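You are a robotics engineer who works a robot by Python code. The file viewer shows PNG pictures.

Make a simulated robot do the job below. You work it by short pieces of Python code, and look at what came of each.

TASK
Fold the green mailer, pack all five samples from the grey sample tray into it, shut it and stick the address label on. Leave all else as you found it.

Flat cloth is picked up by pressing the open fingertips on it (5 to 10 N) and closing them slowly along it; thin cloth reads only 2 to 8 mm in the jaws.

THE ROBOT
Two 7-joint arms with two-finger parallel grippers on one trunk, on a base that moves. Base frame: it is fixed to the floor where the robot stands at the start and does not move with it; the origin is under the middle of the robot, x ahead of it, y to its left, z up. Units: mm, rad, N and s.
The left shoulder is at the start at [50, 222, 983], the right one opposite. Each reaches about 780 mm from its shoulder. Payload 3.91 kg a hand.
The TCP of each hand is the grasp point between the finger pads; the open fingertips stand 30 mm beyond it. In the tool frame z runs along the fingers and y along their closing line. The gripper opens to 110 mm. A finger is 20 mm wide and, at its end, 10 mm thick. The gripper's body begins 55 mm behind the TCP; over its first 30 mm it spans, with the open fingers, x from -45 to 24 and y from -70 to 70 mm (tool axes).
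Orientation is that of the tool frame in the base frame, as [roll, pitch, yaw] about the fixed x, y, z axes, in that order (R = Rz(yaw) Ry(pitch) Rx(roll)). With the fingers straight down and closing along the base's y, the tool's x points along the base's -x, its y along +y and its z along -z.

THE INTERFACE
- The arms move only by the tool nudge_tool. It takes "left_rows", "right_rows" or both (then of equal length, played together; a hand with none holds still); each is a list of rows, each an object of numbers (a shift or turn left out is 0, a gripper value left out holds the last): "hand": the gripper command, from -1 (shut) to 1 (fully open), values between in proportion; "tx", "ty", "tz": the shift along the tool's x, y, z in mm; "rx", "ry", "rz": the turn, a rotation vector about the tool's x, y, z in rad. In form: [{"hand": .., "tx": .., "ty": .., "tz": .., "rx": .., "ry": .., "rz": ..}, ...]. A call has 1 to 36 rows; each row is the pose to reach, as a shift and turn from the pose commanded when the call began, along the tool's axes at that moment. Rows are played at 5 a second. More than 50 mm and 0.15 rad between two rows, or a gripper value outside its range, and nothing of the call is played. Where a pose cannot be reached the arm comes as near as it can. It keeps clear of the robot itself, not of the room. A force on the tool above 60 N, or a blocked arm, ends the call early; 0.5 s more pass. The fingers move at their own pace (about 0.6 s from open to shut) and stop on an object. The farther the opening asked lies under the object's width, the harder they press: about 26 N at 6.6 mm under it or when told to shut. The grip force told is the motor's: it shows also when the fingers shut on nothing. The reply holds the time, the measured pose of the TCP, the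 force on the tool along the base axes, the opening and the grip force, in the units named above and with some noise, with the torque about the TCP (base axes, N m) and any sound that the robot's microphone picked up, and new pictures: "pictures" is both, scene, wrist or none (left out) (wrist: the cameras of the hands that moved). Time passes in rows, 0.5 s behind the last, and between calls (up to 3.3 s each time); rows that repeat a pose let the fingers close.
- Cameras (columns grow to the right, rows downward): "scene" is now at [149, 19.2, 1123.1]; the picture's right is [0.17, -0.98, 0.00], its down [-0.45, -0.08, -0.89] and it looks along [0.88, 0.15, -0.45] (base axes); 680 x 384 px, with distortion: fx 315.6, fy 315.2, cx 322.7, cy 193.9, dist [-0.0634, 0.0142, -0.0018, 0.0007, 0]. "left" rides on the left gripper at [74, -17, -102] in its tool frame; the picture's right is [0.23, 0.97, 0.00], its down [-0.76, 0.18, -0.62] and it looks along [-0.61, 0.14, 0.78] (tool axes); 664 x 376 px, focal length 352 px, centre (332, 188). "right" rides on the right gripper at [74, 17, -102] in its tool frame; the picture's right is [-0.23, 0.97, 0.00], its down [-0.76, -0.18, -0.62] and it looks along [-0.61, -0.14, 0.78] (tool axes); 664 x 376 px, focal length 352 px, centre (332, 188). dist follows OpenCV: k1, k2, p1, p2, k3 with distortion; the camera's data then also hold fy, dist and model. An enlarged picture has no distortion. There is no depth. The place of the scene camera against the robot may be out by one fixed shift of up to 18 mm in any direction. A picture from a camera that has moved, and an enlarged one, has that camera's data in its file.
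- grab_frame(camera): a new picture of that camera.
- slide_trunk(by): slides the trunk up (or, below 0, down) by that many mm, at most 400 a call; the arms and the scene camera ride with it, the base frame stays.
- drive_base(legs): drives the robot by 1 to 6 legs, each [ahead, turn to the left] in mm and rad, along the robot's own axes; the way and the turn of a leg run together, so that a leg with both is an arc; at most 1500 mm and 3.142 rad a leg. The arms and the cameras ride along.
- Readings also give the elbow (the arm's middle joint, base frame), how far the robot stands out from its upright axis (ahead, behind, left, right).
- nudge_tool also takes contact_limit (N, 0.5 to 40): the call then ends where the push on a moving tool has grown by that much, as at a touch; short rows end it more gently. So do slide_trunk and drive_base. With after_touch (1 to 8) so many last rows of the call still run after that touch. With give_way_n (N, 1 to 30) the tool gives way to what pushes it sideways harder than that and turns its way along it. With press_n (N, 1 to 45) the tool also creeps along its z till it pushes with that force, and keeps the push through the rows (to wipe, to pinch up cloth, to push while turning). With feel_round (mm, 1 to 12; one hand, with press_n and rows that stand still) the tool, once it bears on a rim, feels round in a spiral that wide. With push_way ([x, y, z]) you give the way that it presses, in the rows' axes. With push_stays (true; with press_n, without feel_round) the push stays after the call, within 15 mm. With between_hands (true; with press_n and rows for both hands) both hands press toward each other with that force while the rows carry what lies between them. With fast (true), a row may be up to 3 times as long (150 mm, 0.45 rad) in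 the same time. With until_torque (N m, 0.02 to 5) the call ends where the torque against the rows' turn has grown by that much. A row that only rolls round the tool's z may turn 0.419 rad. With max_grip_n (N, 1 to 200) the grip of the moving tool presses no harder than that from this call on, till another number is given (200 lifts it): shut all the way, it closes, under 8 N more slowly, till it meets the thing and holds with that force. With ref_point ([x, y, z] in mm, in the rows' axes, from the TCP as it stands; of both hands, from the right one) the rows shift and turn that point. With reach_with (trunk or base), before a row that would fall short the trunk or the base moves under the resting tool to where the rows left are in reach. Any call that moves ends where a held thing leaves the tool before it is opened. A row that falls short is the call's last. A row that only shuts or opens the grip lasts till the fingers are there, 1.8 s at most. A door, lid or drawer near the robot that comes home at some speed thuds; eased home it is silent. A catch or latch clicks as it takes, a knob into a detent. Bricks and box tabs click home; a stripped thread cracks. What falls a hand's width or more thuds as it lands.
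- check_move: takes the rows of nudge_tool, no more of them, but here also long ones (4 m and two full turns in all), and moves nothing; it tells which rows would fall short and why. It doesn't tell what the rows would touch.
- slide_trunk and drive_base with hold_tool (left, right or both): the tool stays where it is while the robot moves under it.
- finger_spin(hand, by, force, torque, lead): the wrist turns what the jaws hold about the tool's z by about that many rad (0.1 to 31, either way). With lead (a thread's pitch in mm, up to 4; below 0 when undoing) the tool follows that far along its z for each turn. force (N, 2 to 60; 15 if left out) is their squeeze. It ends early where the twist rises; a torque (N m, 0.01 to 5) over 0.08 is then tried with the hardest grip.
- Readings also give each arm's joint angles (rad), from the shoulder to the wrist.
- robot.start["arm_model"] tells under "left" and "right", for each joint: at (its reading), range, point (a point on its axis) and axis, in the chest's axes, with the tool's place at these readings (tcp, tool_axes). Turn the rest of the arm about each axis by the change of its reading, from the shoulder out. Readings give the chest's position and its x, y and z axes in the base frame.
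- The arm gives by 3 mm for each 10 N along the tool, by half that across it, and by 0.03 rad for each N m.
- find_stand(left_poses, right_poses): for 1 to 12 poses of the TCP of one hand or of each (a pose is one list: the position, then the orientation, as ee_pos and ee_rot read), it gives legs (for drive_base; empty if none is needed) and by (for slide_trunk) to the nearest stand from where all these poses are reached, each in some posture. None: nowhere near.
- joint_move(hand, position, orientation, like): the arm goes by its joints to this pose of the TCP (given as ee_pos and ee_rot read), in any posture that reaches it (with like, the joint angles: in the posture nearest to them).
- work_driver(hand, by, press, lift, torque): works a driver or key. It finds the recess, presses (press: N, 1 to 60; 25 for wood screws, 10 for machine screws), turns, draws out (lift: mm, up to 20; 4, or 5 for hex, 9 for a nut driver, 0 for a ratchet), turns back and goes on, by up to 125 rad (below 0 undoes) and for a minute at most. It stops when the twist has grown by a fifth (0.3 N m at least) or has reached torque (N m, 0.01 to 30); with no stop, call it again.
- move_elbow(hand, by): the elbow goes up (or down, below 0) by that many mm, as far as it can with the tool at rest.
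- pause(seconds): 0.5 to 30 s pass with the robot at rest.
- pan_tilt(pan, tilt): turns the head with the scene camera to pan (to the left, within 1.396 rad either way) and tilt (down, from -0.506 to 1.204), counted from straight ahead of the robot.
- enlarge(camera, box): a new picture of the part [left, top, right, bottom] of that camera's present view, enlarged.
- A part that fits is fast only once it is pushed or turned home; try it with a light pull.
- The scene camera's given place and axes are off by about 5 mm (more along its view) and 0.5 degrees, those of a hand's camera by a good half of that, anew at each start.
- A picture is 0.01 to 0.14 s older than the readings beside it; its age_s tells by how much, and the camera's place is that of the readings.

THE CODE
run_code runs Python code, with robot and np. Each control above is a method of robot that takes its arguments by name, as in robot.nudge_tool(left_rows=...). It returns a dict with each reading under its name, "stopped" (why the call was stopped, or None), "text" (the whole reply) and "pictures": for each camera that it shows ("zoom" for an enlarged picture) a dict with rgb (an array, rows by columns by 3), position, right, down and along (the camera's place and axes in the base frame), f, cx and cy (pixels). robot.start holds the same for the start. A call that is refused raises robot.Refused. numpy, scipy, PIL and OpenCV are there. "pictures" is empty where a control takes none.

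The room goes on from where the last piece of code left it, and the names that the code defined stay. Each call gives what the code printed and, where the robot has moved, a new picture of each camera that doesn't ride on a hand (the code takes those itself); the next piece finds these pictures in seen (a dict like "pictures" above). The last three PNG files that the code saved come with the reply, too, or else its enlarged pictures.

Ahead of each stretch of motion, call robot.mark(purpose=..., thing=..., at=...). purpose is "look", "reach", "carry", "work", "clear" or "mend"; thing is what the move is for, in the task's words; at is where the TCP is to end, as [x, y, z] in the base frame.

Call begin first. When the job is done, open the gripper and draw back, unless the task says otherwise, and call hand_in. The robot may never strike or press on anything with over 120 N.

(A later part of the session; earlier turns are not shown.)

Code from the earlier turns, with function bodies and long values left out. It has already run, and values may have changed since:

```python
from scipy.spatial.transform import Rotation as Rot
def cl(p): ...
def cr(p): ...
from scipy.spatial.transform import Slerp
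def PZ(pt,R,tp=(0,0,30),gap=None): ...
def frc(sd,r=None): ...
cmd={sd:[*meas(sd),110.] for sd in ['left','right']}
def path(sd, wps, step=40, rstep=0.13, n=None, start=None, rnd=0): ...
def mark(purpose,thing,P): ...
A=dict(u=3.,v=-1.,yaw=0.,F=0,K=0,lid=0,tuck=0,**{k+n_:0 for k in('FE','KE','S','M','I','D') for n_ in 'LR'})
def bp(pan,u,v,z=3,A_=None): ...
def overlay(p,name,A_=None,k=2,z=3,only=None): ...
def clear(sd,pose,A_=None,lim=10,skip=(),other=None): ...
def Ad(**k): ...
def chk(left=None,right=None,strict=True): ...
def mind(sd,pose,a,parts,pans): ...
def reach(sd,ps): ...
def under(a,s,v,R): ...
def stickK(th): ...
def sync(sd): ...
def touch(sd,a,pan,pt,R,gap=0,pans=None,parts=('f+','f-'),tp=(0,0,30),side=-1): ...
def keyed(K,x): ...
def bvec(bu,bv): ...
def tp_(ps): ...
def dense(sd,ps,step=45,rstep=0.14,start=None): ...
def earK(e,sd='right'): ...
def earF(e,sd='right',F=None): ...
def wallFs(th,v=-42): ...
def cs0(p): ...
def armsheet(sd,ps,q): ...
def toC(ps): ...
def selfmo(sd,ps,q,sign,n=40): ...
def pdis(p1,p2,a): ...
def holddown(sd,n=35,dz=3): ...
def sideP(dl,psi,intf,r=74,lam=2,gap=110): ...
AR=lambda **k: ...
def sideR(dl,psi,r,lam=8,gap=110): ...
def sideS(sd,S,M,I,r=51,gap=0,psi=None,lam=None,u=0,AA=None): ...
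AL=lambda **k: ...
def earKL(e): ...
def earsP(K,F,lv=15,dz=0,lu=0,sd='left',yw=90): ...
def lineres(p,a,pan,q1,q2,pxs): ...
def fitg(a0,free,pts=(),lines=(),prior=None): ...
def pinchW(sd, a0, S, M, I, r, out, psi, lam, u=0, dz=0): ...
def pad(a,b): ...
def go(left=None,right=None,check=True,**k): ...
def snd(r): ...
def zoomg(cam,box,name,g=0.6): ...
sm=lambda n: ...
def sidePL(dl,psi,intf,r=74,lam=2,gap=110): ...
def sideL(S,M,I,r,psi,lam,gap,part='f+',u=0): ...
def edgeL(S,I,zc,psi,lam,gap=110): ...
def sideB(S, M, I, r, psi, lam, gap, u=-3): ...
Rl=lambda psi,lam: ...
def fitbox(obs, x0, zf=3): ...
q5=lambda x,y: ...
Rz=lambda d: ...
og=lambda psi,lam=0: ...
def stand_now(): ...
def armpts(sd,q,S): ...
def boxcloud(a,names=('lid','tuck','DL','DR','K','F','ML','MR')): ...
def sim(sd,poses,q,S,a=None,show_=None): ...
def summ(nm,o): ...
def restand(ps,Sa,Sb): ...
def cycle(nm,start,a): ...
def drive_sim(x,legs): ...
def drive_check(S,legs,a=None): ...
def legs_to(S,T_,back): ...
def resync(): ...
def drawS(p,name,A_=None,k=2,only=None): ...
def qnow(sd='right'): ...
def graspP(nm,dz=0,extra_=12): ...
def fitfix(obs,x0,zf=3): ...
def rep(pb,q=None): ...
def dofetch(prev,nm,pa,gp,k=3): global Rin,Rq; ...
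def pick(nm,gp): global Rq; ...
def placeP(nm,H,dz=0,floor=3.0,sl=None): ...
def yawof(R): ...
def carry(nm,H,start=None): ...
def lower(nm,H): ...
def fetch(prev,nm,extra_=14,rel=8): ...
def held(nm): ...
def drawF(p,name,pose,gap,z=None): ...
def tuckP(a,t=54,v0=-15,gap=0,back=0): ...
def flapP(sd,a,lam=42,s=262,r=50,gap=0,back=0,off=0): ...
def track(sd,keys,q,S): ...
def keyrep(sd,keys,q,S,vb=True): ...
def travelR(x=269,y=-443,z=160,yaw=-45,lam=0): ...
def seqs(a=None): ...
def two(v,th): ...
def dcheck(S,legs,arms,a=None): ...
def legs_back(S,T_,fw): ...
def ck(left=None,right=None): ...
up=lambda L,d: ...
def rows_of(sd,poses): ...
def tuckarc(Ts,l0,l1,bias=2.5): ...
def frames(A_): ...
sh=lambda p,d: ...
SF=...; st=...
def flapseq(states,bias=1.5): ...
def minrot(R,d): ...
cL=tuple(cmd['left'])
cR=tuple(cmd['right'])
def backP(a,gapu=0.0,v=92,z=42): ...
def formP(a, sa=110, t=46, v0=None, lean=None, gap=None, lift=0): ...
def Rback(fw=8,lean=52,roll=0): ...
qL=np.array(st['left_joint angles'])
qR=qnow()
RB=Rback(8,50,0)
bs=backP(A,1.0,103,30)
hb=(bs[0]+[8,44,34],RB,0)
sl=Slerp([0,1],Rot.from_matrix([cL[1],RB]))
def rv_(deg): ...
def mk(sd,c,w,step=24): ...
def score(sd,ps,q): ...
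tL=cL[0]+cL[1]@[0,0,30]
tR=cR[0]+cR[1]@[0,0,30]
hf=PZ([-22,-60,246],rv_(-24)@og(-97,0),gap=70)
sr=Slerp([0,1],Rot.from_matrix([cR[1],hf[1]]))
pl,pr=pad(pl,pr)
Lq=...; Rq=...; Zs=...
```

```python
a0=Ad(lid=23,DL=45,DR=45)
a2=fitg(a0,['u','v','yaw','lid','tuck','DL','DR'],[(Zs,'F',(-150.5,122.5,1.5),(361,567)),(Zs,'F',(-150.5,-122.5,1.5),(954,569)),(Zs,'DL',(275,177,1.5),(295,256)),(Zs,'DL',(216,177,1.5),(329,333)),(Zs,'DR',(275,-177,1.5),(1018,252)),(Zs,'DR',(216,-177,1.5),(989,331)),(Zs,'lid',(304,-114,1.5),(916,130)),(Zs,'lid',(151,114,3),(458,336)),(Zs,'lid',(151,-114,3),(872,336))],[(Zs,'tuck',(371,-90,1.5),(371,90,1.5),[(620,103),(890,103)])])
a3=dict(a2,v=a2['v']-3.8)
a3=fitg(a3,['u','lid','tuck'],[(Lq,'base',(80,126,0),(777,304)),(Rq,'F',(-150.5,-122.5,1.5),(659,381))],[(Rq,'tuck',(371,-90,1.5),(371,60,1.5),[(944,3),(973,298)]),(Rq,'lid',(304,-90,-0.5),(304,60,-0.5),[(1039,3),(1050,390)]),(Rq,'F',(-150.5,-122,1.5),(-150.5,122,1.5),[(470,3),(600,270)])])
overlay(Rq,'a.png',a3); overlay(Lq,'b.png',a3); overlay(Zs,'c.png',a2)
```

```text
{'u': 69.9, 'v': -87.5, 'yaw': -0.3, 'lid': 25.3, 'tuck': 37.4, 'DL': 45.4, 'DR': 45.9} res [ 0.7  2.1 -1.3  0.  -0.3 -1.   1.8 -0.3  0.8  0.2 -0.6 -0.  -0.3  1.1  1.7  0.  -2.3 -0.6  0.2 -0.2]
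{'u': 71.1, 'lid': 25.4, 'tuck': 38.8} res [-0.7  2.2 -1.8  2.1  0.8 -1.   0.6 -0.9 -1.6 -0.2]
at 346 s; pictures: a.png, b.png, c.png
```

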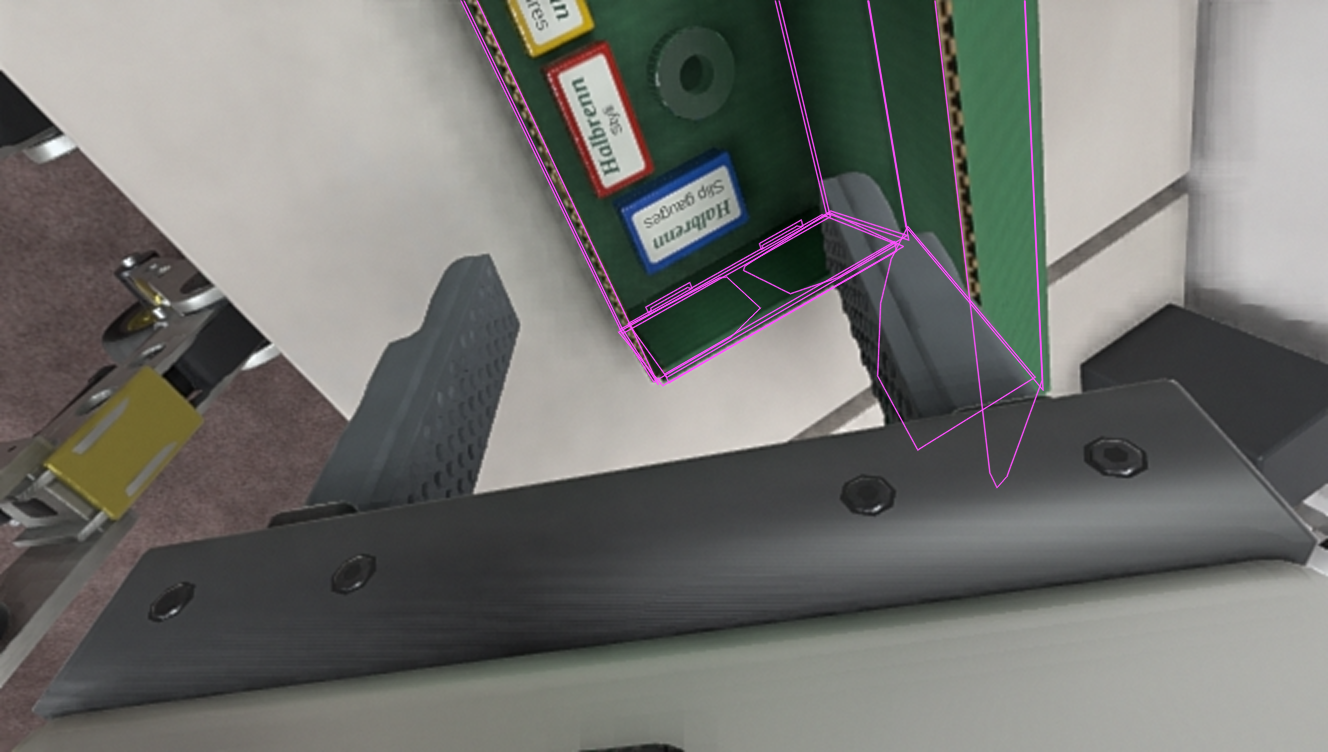

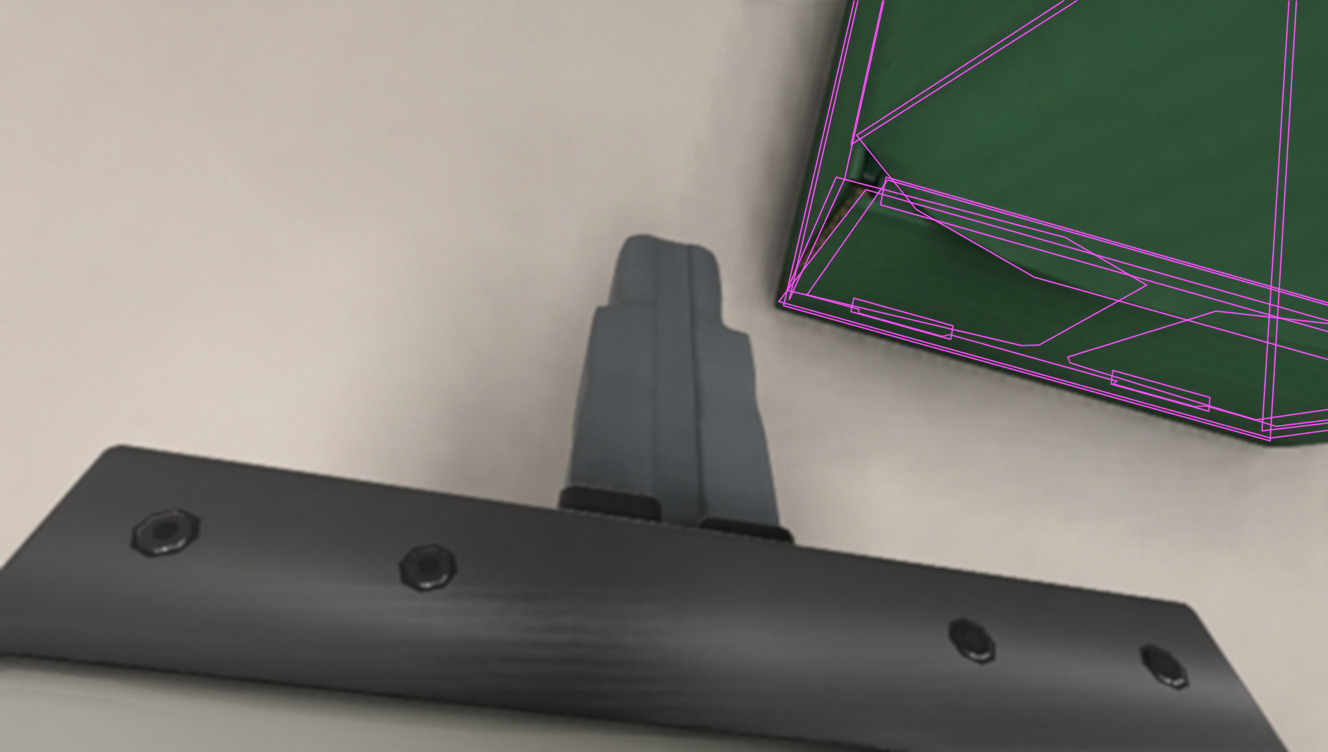

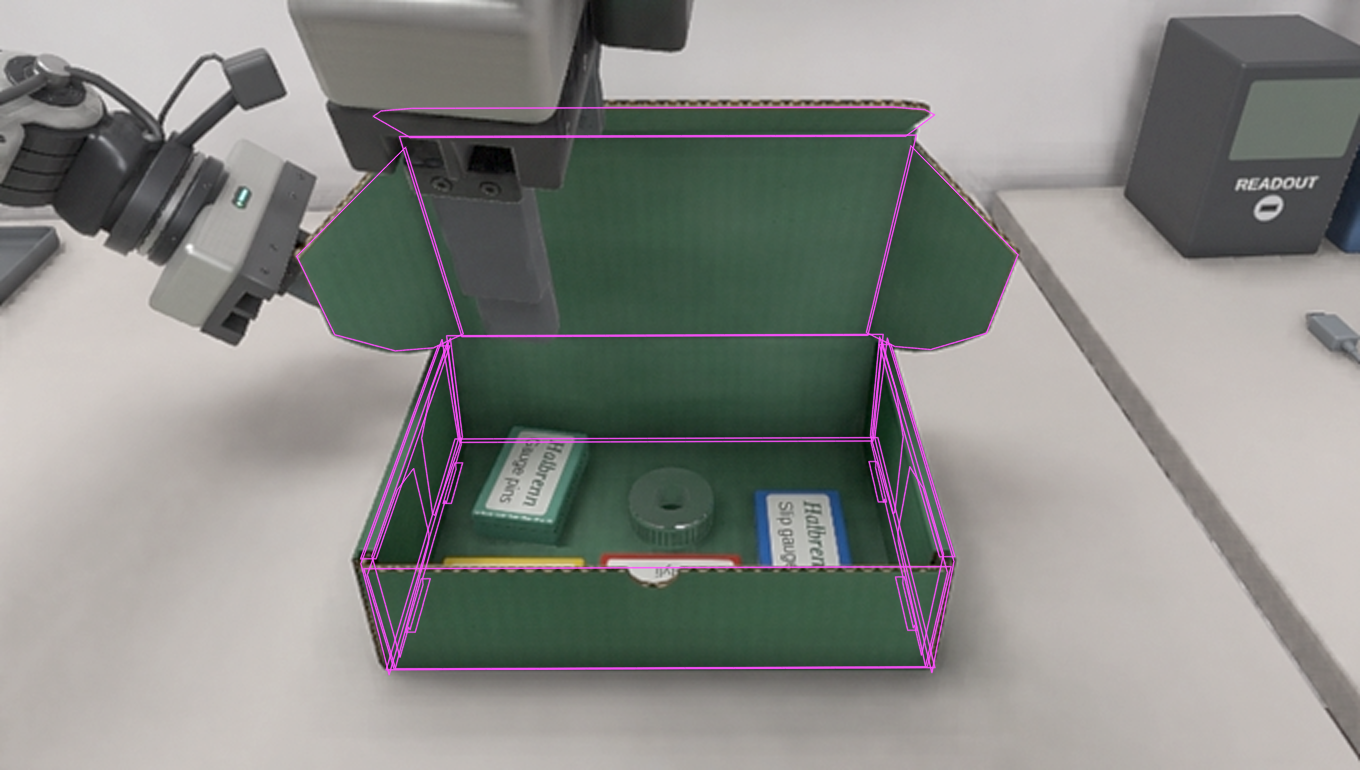

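```python
A.update(a3); A.update(u=70.8,v=-90.4,DL=45.5,DR=45.8)
cL=tuple(cmd['left']); cR=tuple(cmd['right']); qL=np.array(st['left_joint angles']); qR=qnow()
hL=flapP('left',A,gap=34,back=48); hR=flapP('right',A,gap=34,back=48)
print((hL[0]+hL[1]@[0,0,30]).round(),(hR[0]+hR[1]@[0,0,30]).round())
sl=Slerp([0,1],Rot.from_matrix([cL[1],hL[1]])); sr=Slerp([0,1],Rot.from_matrix([cR[1],hR[1]]))
pl=path('left',[PZ([165,100,100],sl(0.1).as_matrix(),gap=6),PZ([95,112,175],sl(0.65).as_matrix(),gap=28),hL],step=24,rnd=0.7)
pr=path('right',[PZ([-30,-170,240],sr(0.45).as_matrix(),gap=45),PZ([15,-255,205],sr(0.9).as_matrix(),gap=34),hR],step=28,rnd=0.7)
n=max(len(pl),len(pr))
pl=path('left',[PZ([165,100,100],sl(0.1).as_matrix(),gap=6),PZ([95,112,175],sl(0.65).as_matrix(),gap=28),hL],step=24,rnd=0.7,n=n)
pl,pr=pad(pl,pr)
print(n,[(i,c) for i,(p_,q_) in enumerate(zip(pl,pr)) for c in [clear('left',p_,A,lim=15,other=q_)+['R'+x for x in clear('right',q_,A,lim=15)]] if c])
for sd,ps,q in (('left',pl,qL),('right',pr,qR)): summ(sd,sim(sd,ps,q,SF))
def flapplan():
    fs=np.r_[0.04,0.14,np.linspace(0.28,0.86,5),0.96,1]
    S2=[Ad(DL=A['DL']+(96-A['DL'])*f,DR=A['DR']+(96-A['DR'])*f,lid=A['lid']+(14-A['lid'])*min(f/0.5,1)) for f in fs]
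    S3=[Ad(DL=D,DR=D,lid=l) for l,D in zip([16,21,27,33,39,44,46.5,47],[96,96,96,95,94,93,92,92])]
    pinL=path('left',[flapP('left',A,gap=28,back=26),flapP('left',A,gap=14)],n=4,start=hL); pinR=path('right',[flapP('right',A,gap=28,back=26),flapP('right',A,gap=14)],n=4,start=hR)
    return S2,S3,pinL,pinR
S2,S3,pinL,pinR=flapplan(); l2,r2=flapseq(S2+S3,bias=1.0)
ck(left=pl+pinL+l2,right=pr+pinR+r2)
```

```text
[ 65.  73. 186.] [  63. -253.  186.]
10 [(7, ['f+-DL 15']), (8, ['f+-DL 10'])]
left       err   0.2 sheet   42 box  138 hbox   18 lim 0.16 zmin  167 elbow [-276.  367.  387.] q [2.47, 0.98, -2.41, 2.09, -1.7, 0.51, 0.35]
right      err   0.0 sheet  398 box  164 hbox   23 lim 0.29 zmin  196 elbow [-267. -562.  359.] q [2.27, 1.02, -2.16, 2.1, -1.79, 0.64, 0.4]
every row is in reach
at 346 s; pictures: scene
```

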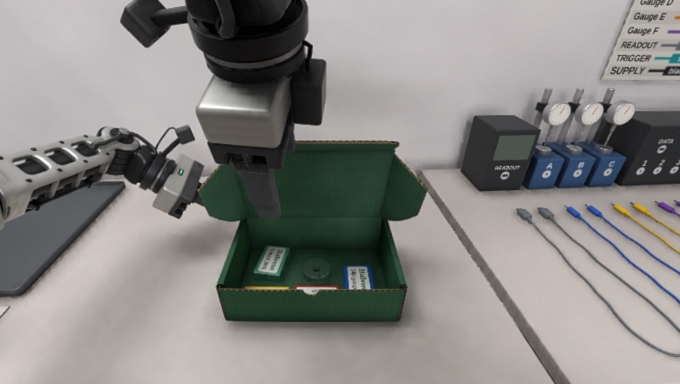

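```python
pl=path('left',[PZ([165,100,100],sl(0.1).as_matrix(),gap=6),PZ([78,108,188],sl(0.72).as_matrix(),gap=30),hL],step=24,rnd=0.7,n=11)
pr=path('right',[PZ([-30,-170,240],sr(0.45).as_matrix(),gap=45),PZ([15,-255,205],sr(0.9).as_matrix(),gap=34),hR],step=28,rnd=0.7,n=11)
print([(i,c) for i,p_ in enumerate(pl) for c in [clear('left',p_,A,lim=15)] if c]); summ('left',sim('left',pl,qL,SF))
mark('mend','dust flaps of the mailer',hR[0])
r=go(left=pl,right=pr)
Rq=cr(robot.grab_frame(camera='right')['pictures']['right']); overlay(Rq,'a.png',A)
Lq=cl(robot.grab_frame(camera='left')['pictures']['left']); overlay(Lq,'b.png',A)
```

```text
[]
left       err   0.1 sheet   43 box  137 hbox   25 lim 0.18 zmin  166 elbow [-275.  369.  382.] q [2.45, 0.99, -2.38, 2.09, -1.7, 0.52, 0.34]
t 348.6 stopped: None []
 left: tip [ 65.8  74.2 185.8] cmd-meas [-0.4 -1.8  0.5] ang 0.3 F [-0.8 -0.1 -0.1] gap 34.4 grip 0.0 elbow [-274.4  380.7  348.6]
 right: tip [  61.9 -253.   186.7] cmd-meas [ 1.4 -0.  -0.6] ang 0.3 F [-0.   0.5  0.8] gap 33.9 grip 0.1 elbow [-268.4 -564.7  360.6]
at 349 s; pictures: scene, a.png, b.png
```

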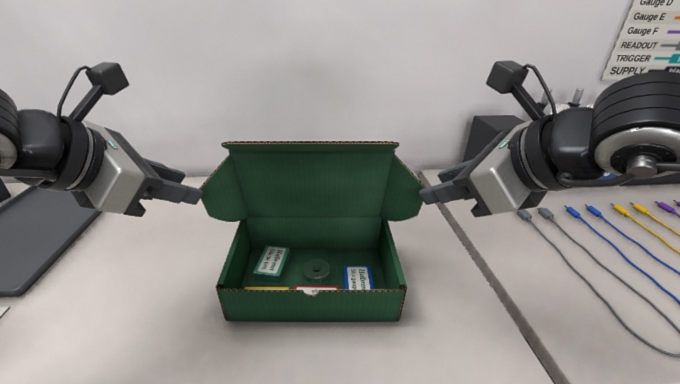

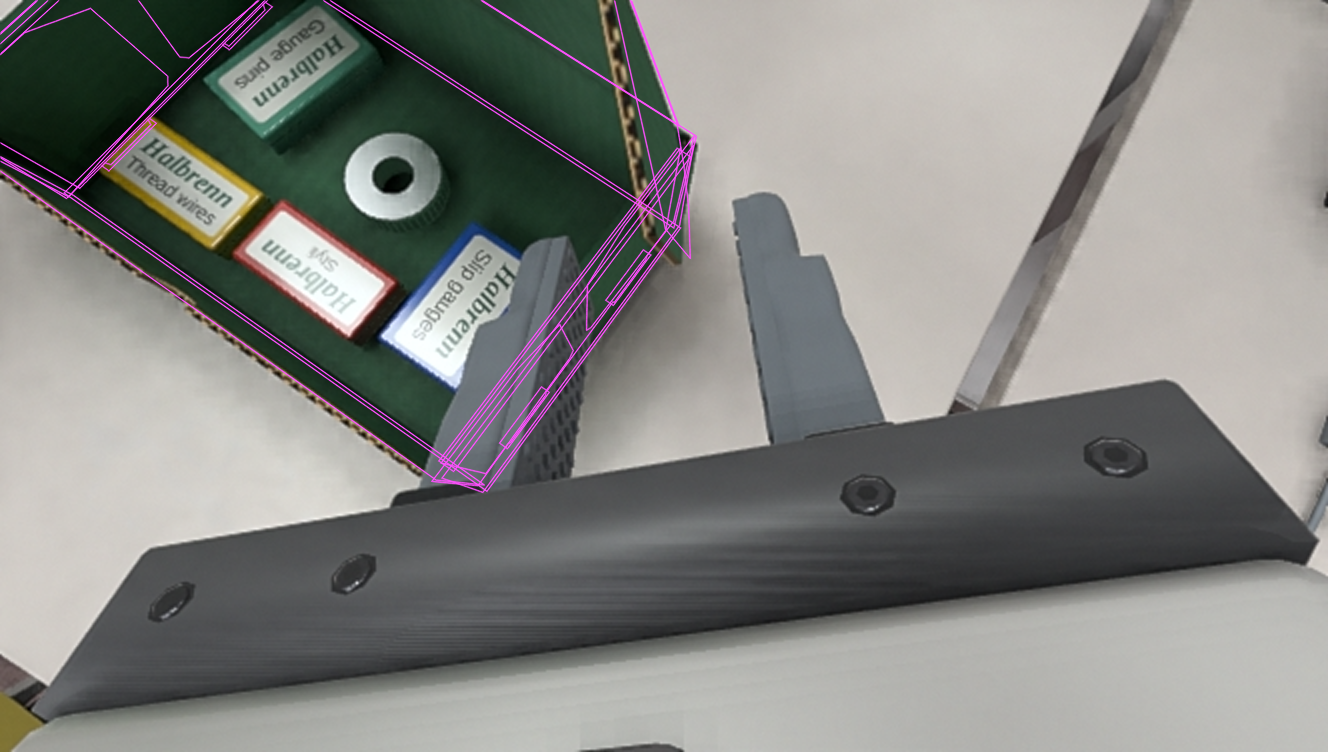

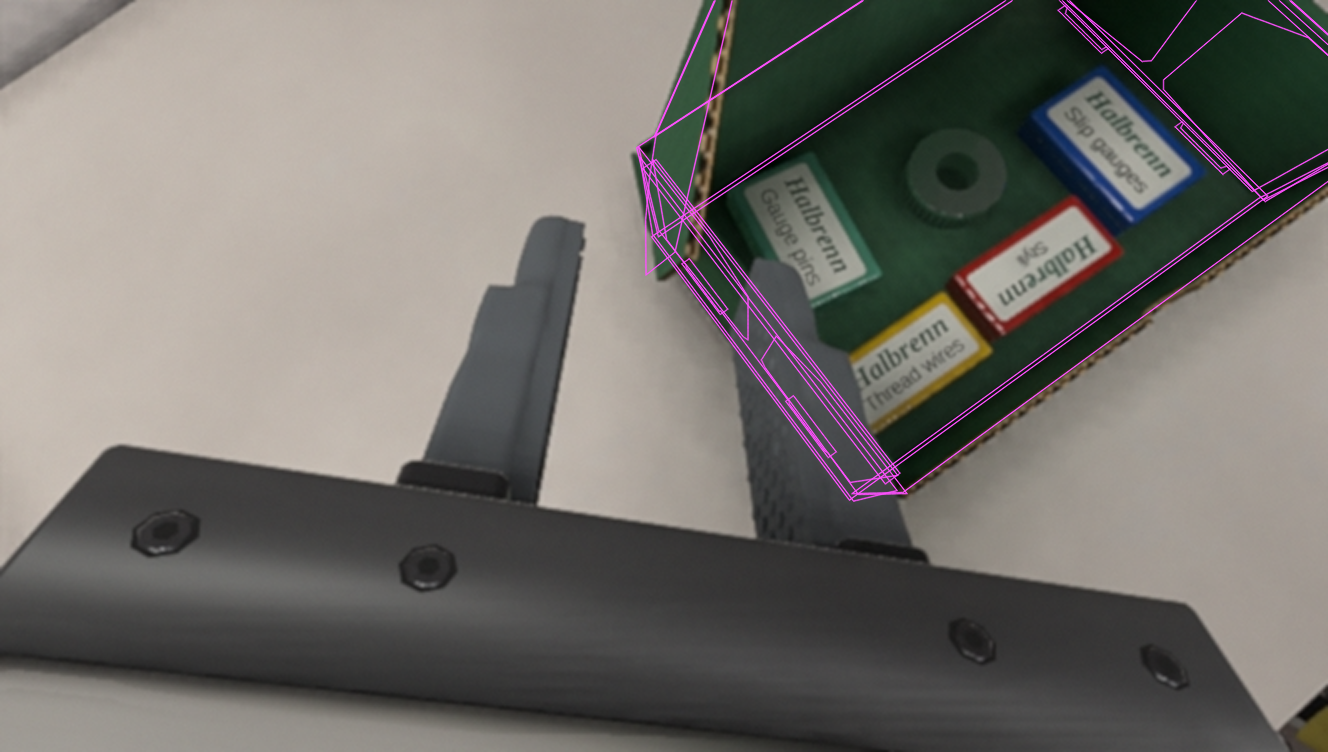

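```python
pts=[(Rq,'DR',(275,-177,1.5),(651,243)),(Rq,'DR',(216,-177,1.5),(680,263)),(Lq,'DL',(275,177,1.5),(690,255)),(Lq,'DL',(216,177,1.5),(659,277))]
lines=[(Rq,'DR',(275,-177,1.5),(297,-114,1.5),[(606,3),(630,130)]),(Lq,'DL',(275,177,1.5),(297,114,1.5),[(726,3),(708,140)]),(Lq,'F',(-150.5,122,1.5),(-150.5,-122,1.5),[(910,492),(1100,358),(1320,198)]),(Rq,'F',(-150.5,-122,1.5),(-150.5,122,1.5),[(5,180),(230,335),(415,470)])]
a1=fitg(A,['u','v','lid','DL','DR'],pts,lines,prior=dict(u=0.7,v=0.7))
A.update(a1)
hL=tuple(cmd['left']); hR=tuple(cmd['right'])
S2,S3,pinL,pinR=flapplan(); l2,r2=flapseq(S2+S3,bias=1.0)
mark('mend','dust flaps of the mailer',pinR[-1][0])
r=go(left=pinL+[(*pinL[-1][:2],0)],right=pinR+[(*pinR[-1][:2],0)])
if not r['stopped'] and 1.5<r['left_finger_gap']<4 and 1.5<r['right_finger_gap']<4:
    mark('work','dust flaps and lid of the mailer',r2[-1][0])
    r=go(left=l2,right=r2); print(r['left_wrist_torque'],r['right_wrist_torque'],snd(r))
    a_=S3[-1]
    Rq=cr(robot.grab_frame(camera='right')['pictures']['right']); overlay(Rq,'a.png',a_)
    Lq=cl(robot.grab_frame(camera='left')['pictures']['left']); overlay(Lq,'b.png',a_)
    Zs=zoomg('scene',[170,110,470,350],'c.png',0.7); overlay(Zs,'c.png',a_)
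```

```text
{'u': 70.4, 'v': -90.4, 'lid': 25.8, 'DL': 49.3, 'DR': 50.0} res [-1.2 -3.5 -0.7 -0.5 -0.4  1.8 -1.7  0.5 -2.3 -0.7 -3.6 -0.8 -0.5  1.6  2.1  0.2  2.1  0.7]
t 350.5 stopped: None []
 left: tip [ 93.7  50.6 152.4] cmd-meas [ 0.5 -0.2  2.8] ang 0.6 F [-0.7  1.3 -0.1] gap 2.5 grip 26.4 elbow [-233.5  358.1  350.4]
 right: tip [  90.5 -231.5  155. ] cmd-meas [2.  0.2 0. ] ang 0.4 F [ 1.  -0.6  0.5] gap 2.5 grip 25.7 elbow [-228.8 -541.   353.4]
t 354.2 stopped: None []
 left: tip [ 62.   23.  120.1] cmd-meas [ 0.1 -0.9 -0.3] ang 0.4 F [-0.  -0.7  1.5] gap 2.4 grip 26.1 elbow [-147.9  189.9  404.1]
 right: tip [  58.4 -203.4  122. ] cmd-meas [ 2.5  0.5 -2.2] ang 0.3 F [ 0.1 -0.1  2.5] gap 2.4 grip 26.1 elbow [-141.  -396.9  379. ]
[0.1, -0.05, -0.06] [0.03, -0.18, 0.03] []
at 354 s; pictures: scene, a.png, b.png, c.png
```

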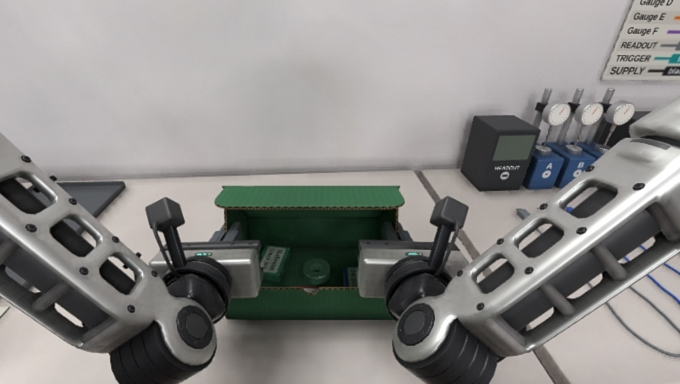

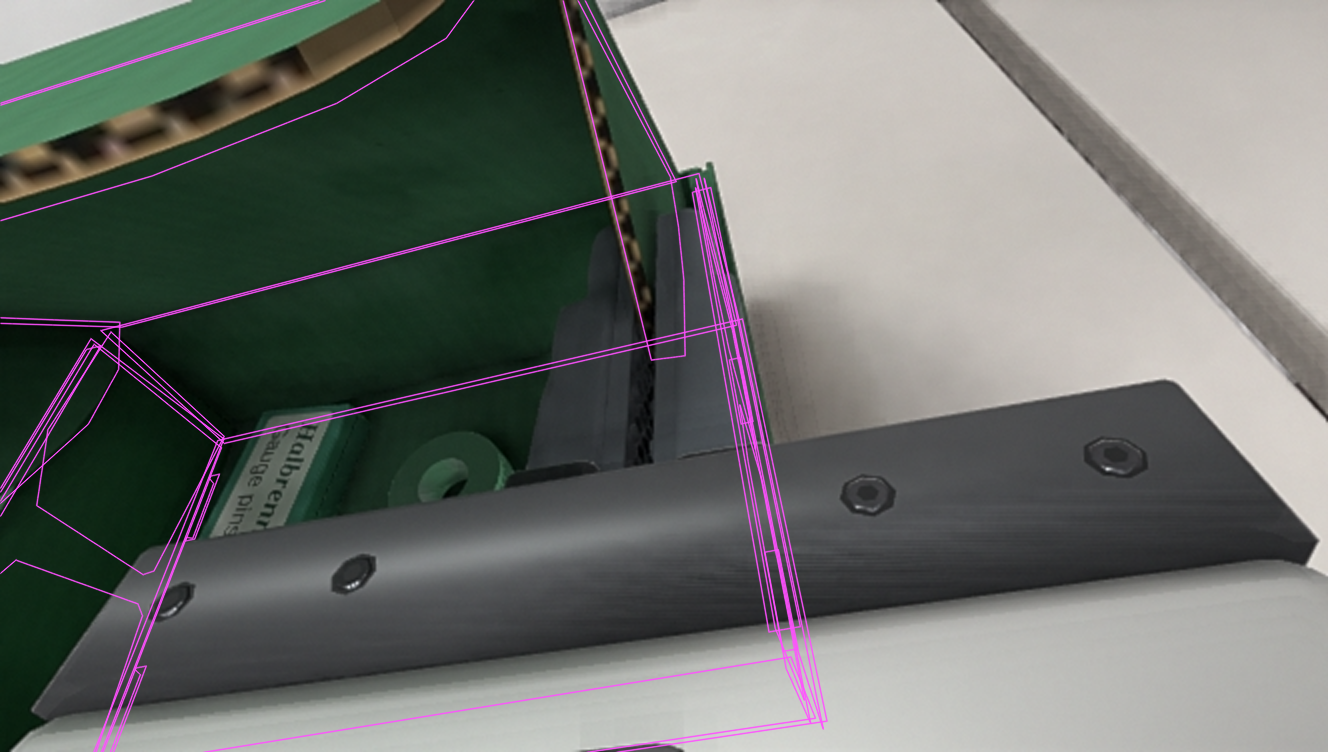

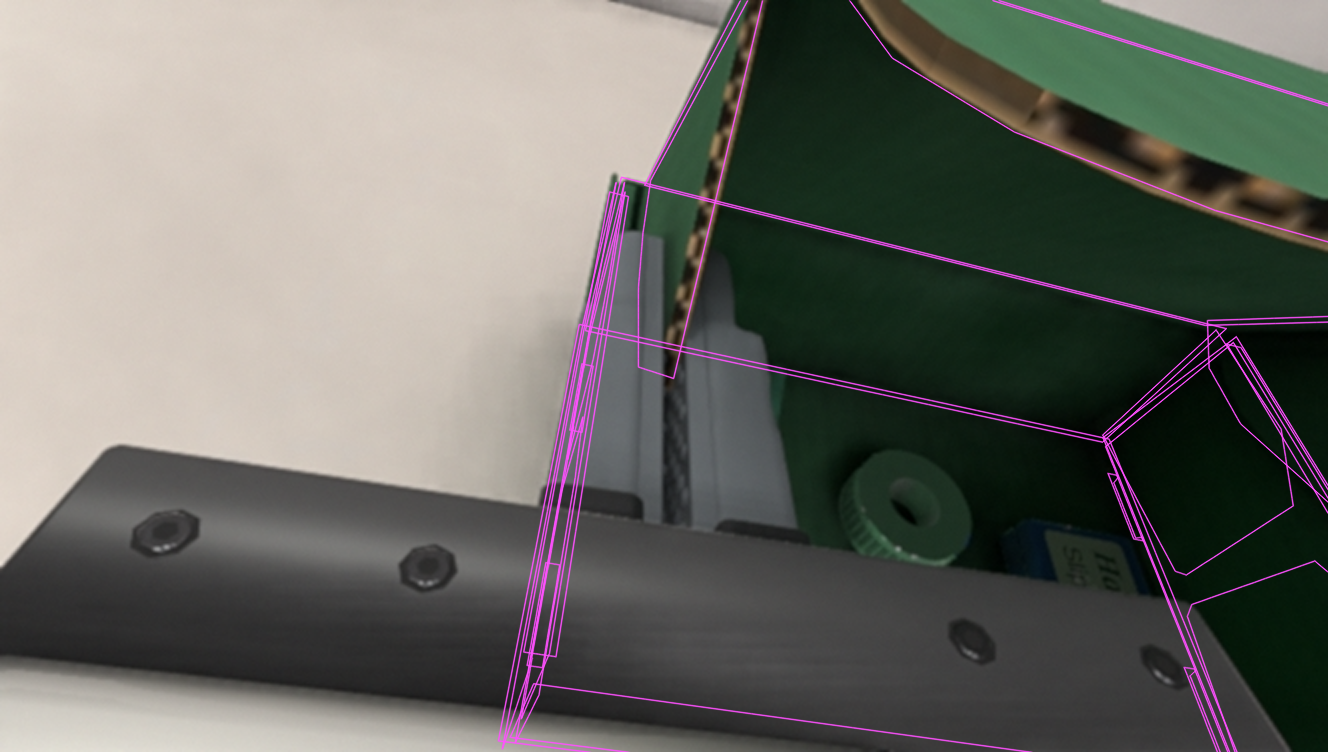

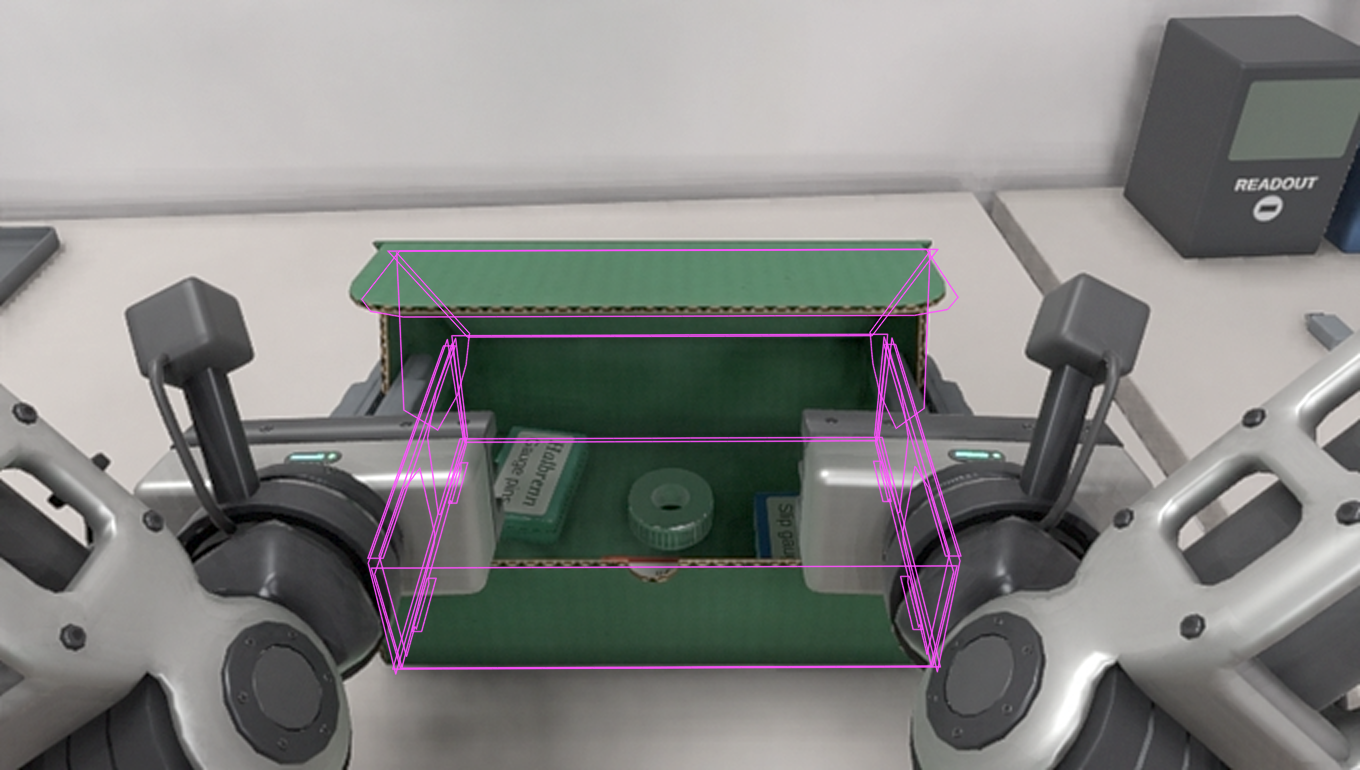

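```python
A.update(u=71.0,lid=46.6,DL=92,DR=87,tuck=38.5)
V0=55
def st_(al,T,**k): return Ad(lid=180-A['K']-al,tuck=T,DL=88,DR=88,**k)
def formP(a,t=47,gap=88,lift=0,offA=2.5,lmin=0):
    T=frames(a); PB=(T['tuck']@[304+t,V0,0,1])[:3]; U=T['base'][:3,0]; x=T['base'][:3,1]; n=-T['lid'][:3,2]; o=(T['lid']@[200,0,0,1])[:3]
    f=lambda l:(PB+gap*(U*np.cos(l)+np.array([0,0,np.sin(l)]))-o)@n-offA
    ln=np.radians(lmin)
    while f(ln)<0: ln+=0.002
    y=U*np.cos(ln)+np.array([0,0,np.sin(ln)]); R=np.array([x,y,np.cross(x,y)]).T
    return PZ(PB+y*gap/2+[0,0,lift],R,(0,0,30),gap)
al0=180-A['K']-A['lid']; print('alpha',al0)
cR=tuple(cmd['right']); cL=tuple(cmd['left']); tR=cR[0]+cR[1]@[0,0,30]; qR=qnow(); qL=np.array(st['left_joint angles'])
f0=formP(st_(al0,44)); hf=formP(st_(al0,38),lift=14); print((f0[0]+f0[1]@[0,0,30]).round(),(hf[0]+hf[1]@[0,0,30]).round())
sr=Slerp([0,1],Rot.from_matrix([cR[1],hf[1]]))
pr=mk('right',cR,[PZ(tR+[-33,-2,16],rv_(11)@cR[1],gap=16),PZ([-14,-224,160],rv_(33)@cR[1],gap=20),PZ([-22,-195,232],rv_(6)@sr(0.6).as_matrix(),gap=50),PZ([30,-90,234],sr(0.93).as_matrix(),gap=88),hf])
print(len(pr),[(i,c) for i,p_ in enumerate(pr) for c in [clear('right',p_,A,lim=10,other=cL)] if c])
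states=[(47,47),(44,51),(40,55),(36,60),(33,67),(31.5,75),(31,83),(30.5,91),(30,99),(30,105),(30,108)]
pt=[formP(st_(*s)) for s in states]
pi_=[formP(st_(*s)) for s in [(27,108),(24,106),(21,103)]]
for s,p_ in zip(states+[(27,108),(24,106),(21,103)],pt+pi_):
    a=st_(*s); print(s,'lean',round(np.degrees(np.arcsin(p_[1][2,1]))),'tuck tip',(bp('tuck',371,0,0,a)-[A['u'],A['v'],0]).round()[[0,2]],clear('right',p_,a,lim=8,other=backP(A,1.0,103,30)))
ck(right=pr+[f0]+pt+pi_)
```

```text
alpha 49.4
[ 55. -35. 196.] [ 56. -35. 215.]
22 [(0, ['f+-DR 1', 'f--DR 9']), (1, ['f+-DR 3', 'f--DR 9'])]
(47, 47) lean 0 tuck tip [-85. 187.] ['f--tuck 0']
(44, 51) lean 0 tuck tip [-91. 173.] ['f--tuck -0']
(40, 55) lean 0 tuck tip [-96. 156.] ['f--tuck 0']
(36, 60) lean 0 tuck tip [-100.  138.] ['f--tuck -0']
(33, 67) lean 0 tuck tip [-99. 121.] ['f+-lid 4', 'f--tuck 0']
(31.5, 75) lean 2 tuck tip [-94. 109.] ['f+-lid 3', 'f--tuck 0']
(31, 83) lean 4 tuck tip [-87. 101.] ['f+-lid 3', 'f--tuck 0']
(30.5, 91) lean 5 tuck tip [-80.  94.] ['f+-lid 3', 'f--tuck 0']
(30, 99) lean 5 tuck tip [-72.  88.] ['f+-lid 3', 'f--tuck 0']
(30, 105) lean 4 tuck tip [-65.  86.] ['f+-lid 3', 'f--tuck -0']
(30, 108) lean 4 tuck tip [-62.  85.] ['f+-lid 3', 'f--tuck -0']
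(27, 108) lean 7 tuck tip [-62.  77.] ['f+-lid 3', 'f--tuck -0']
(24, 106) lean 10 tuck tip [-65.  70.] ['f+-lid 3', 'f--tuck -0']
(21, 103) lean 14 tuck tip [-68.  62.] ['f+-lid 3', 'f--tuck 0']
Traceback (most recent call last):
  File "code231", line 22, in <module>
    ck(right=pr+[f0]+pt+pi_)
    ~~^^^^^^^^^^^^^^^^^^^^^^
  File "code205", line 5, in ck
    print(robot.check_move(**a)['text'])
          ~~~~~~~~~~~~~~~~^^^^^
  File "code121", line 6, in g
    r=f(*a,**k)
Refused: the rows must be a list of 1 to 36 entries
at 354 s; pictures: none, as the robot has not moved
```

```python
ck(right=pr+[f0]+pt[1::2]+pi_)
if chk(right=pr,strict=False):
    mark('reach','tuck flap of the mailer',f0[0])
    r=go(right=pr); print(snd(r))
    Rq=cr(robot.grab_frame(camera='right')['pictures']['right']); overlay(Rq,'a.png',A)
    Lq=cl(robot.grab_frame(camera='left')['pictures']['left']); overlay(Lq,'b.png',A)
    Zs=zoomg('scene',[170,110,470,350],'c.png',0.7); overlay(Zs,'c.png',A)
```

```text
every row is in reach
t 359.3 stopped: None []
 left: tip [ 61.9  22.9 120.2] cmd-meas [ 0.3 -0.9 -0.4] ang 0.5 F [0.4 1.6 2.9] gap 2.4 grip 25.9 elbow [-147.9  189.9  404.1]
 right: tip [ 54.4 -36.7 215.2] cmd-meas [ 1.6  1.3 -0.7] ang 0.2 F [-0.6 -0.3  0. ] gap 87.2 grip 0.0 elbow [-145.2 -239.   386.3]
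[]
at 359 s; pictures: scene, a.png, b.png, c.png
```

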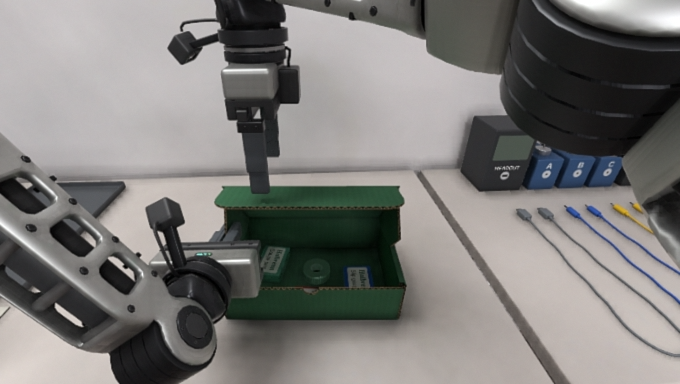

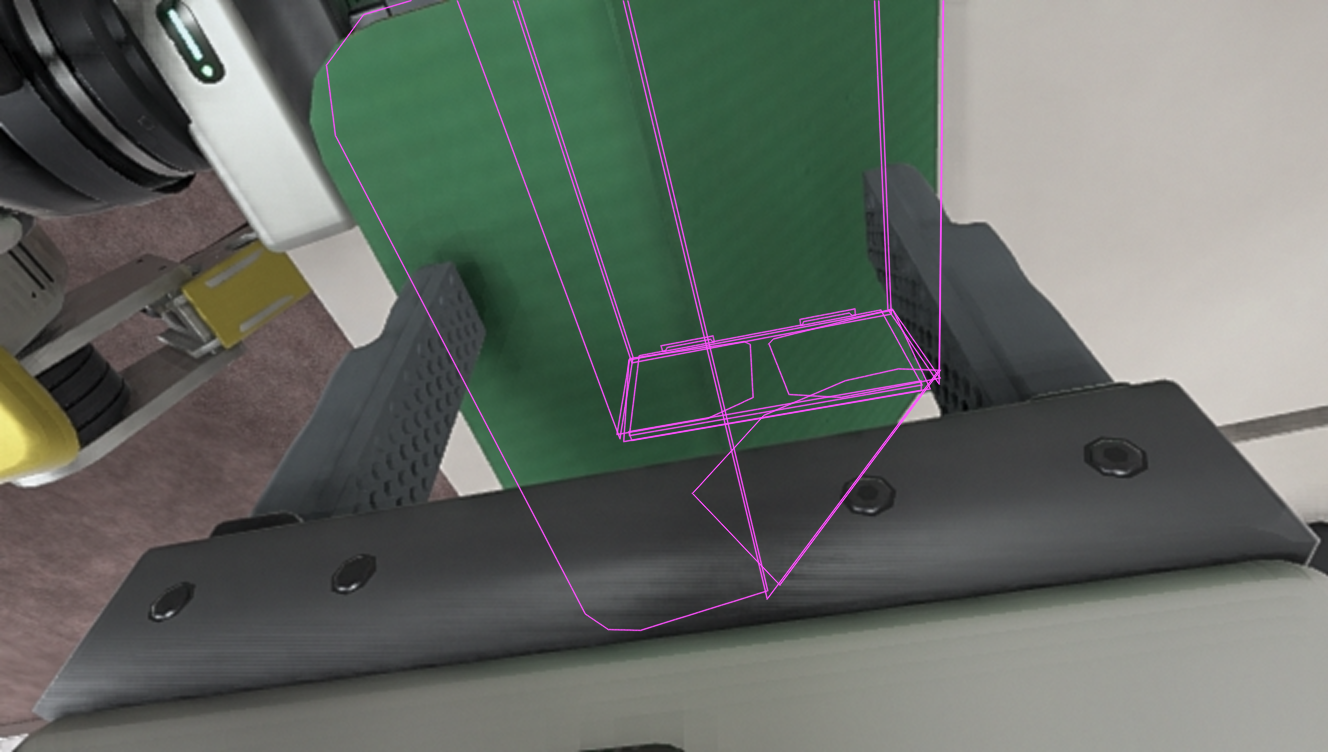

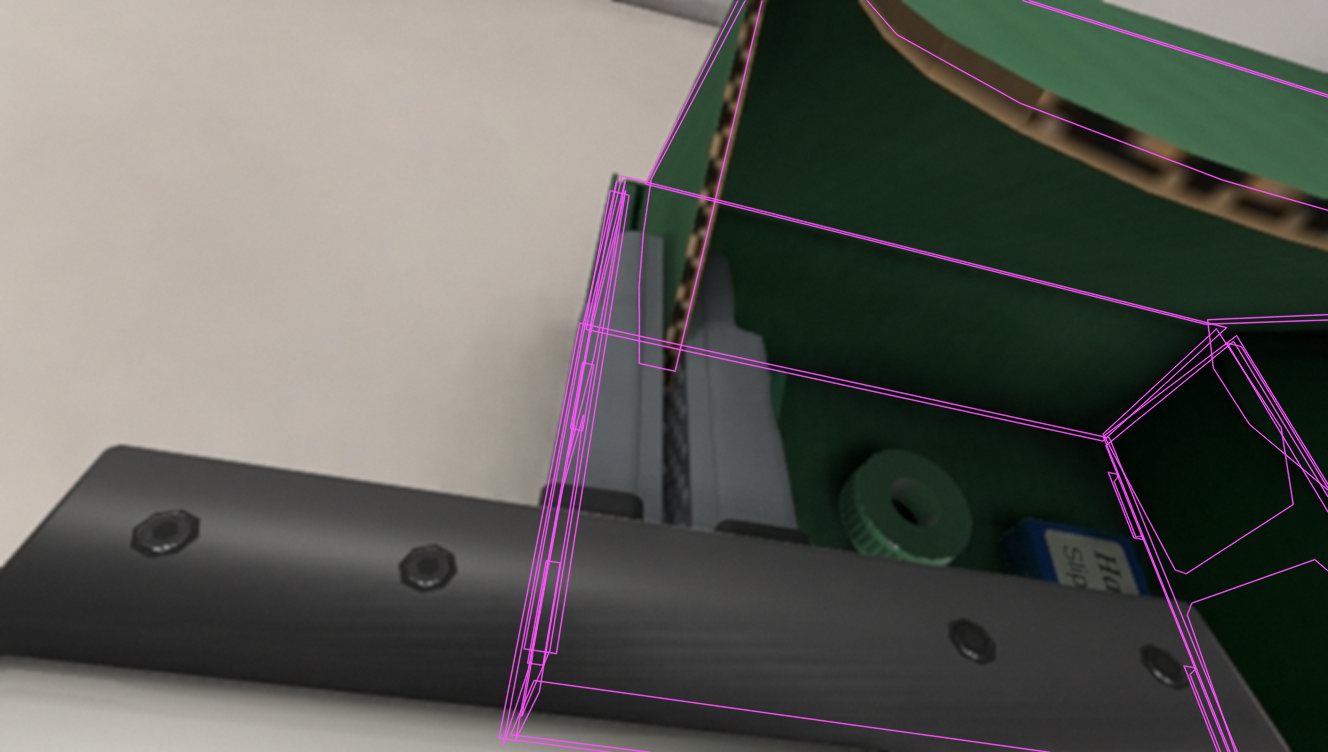

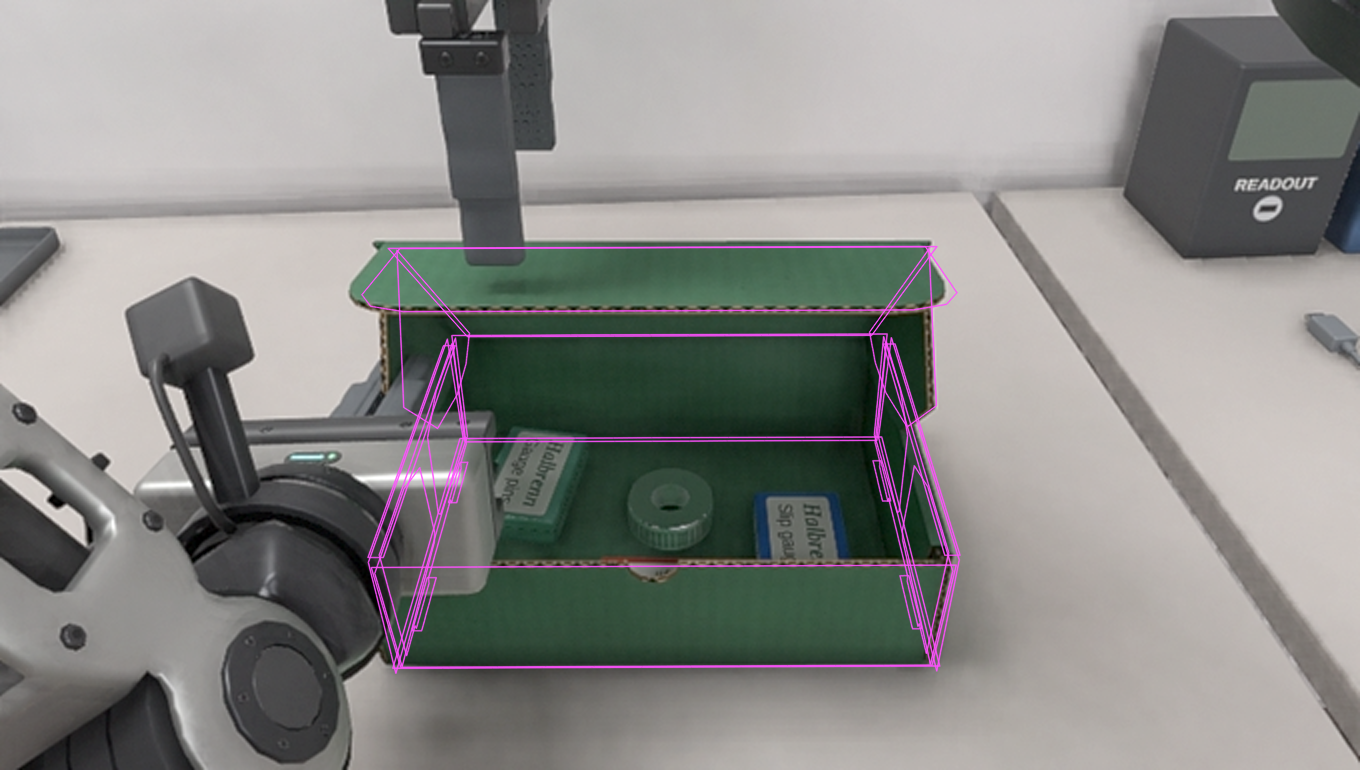

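```python
A.update(u=69.5)
f0=formP(st_(al0-0.5,45))
mark('work','tuck flap of the mailer',f0[0])
r=go(right=path('right',[f0],n=3),quiet=True); print(frc('right'),frc('left'))
cL=tuple(cmd['left']); tL=cL[0]+cL[1]@[0,0,30]; sl=Slerp([0,1],Rot.from_matrix([cL[1],RB]))
bs=backP(Ad(u=72),1.0,103,30); hb=(bs[0]+[8,30,22],RB,0)
pl=mk('left',cL,[PZ(tL+[-35,2,12],rv_(10)@cL[1],gap=16),PZ([8,44,134],rv_(12)@sl(0.35).as_matrix(),gap=12),PZ([60,75,122],sl(0.8).as_matrix(),gap=4),PZ([155,66,82],RB,gap=0),hb])
a=st_(al0,45)
print(len(pl),[(i,c) for i,p_ in enumerate(pl) for c in [clear('left',p_,a,lim=10,other=f0)] if c]); summ('left',sim('left',pl,qL,SF,a)); ck(left=pl)
Zs=zoomg('scene',[170,110,470,350],'c.png',0.7); overlay(Zs,'c.png',a)
Lq=cl(robot.grab_frame(camera='left')['pictures']['left']); overlay(Lq,'b.png',a)
```

```text
[ 0.9 -0.7  1.4] [ 0.1 -0.9  1. ]
19 [(0, ['f+-DL 9', 'f--DL 2']), (1, ['f+-DL 8', 'f--DL 4']), (2, ['f+-DL 7', 'f--DL 7']), (3, ['f+-DL 8'])]
left       err   1.5 sheet   49 box   96 hbox    4 lim 0.02 zmin  120 elbow [-125.  242.  242.] q [1.53, 0.47, -1.81, 0.66, -0.49, 1.17, -1.6]
every row is in reach
at 360 s; pictures: scene, c.png, b.png
```

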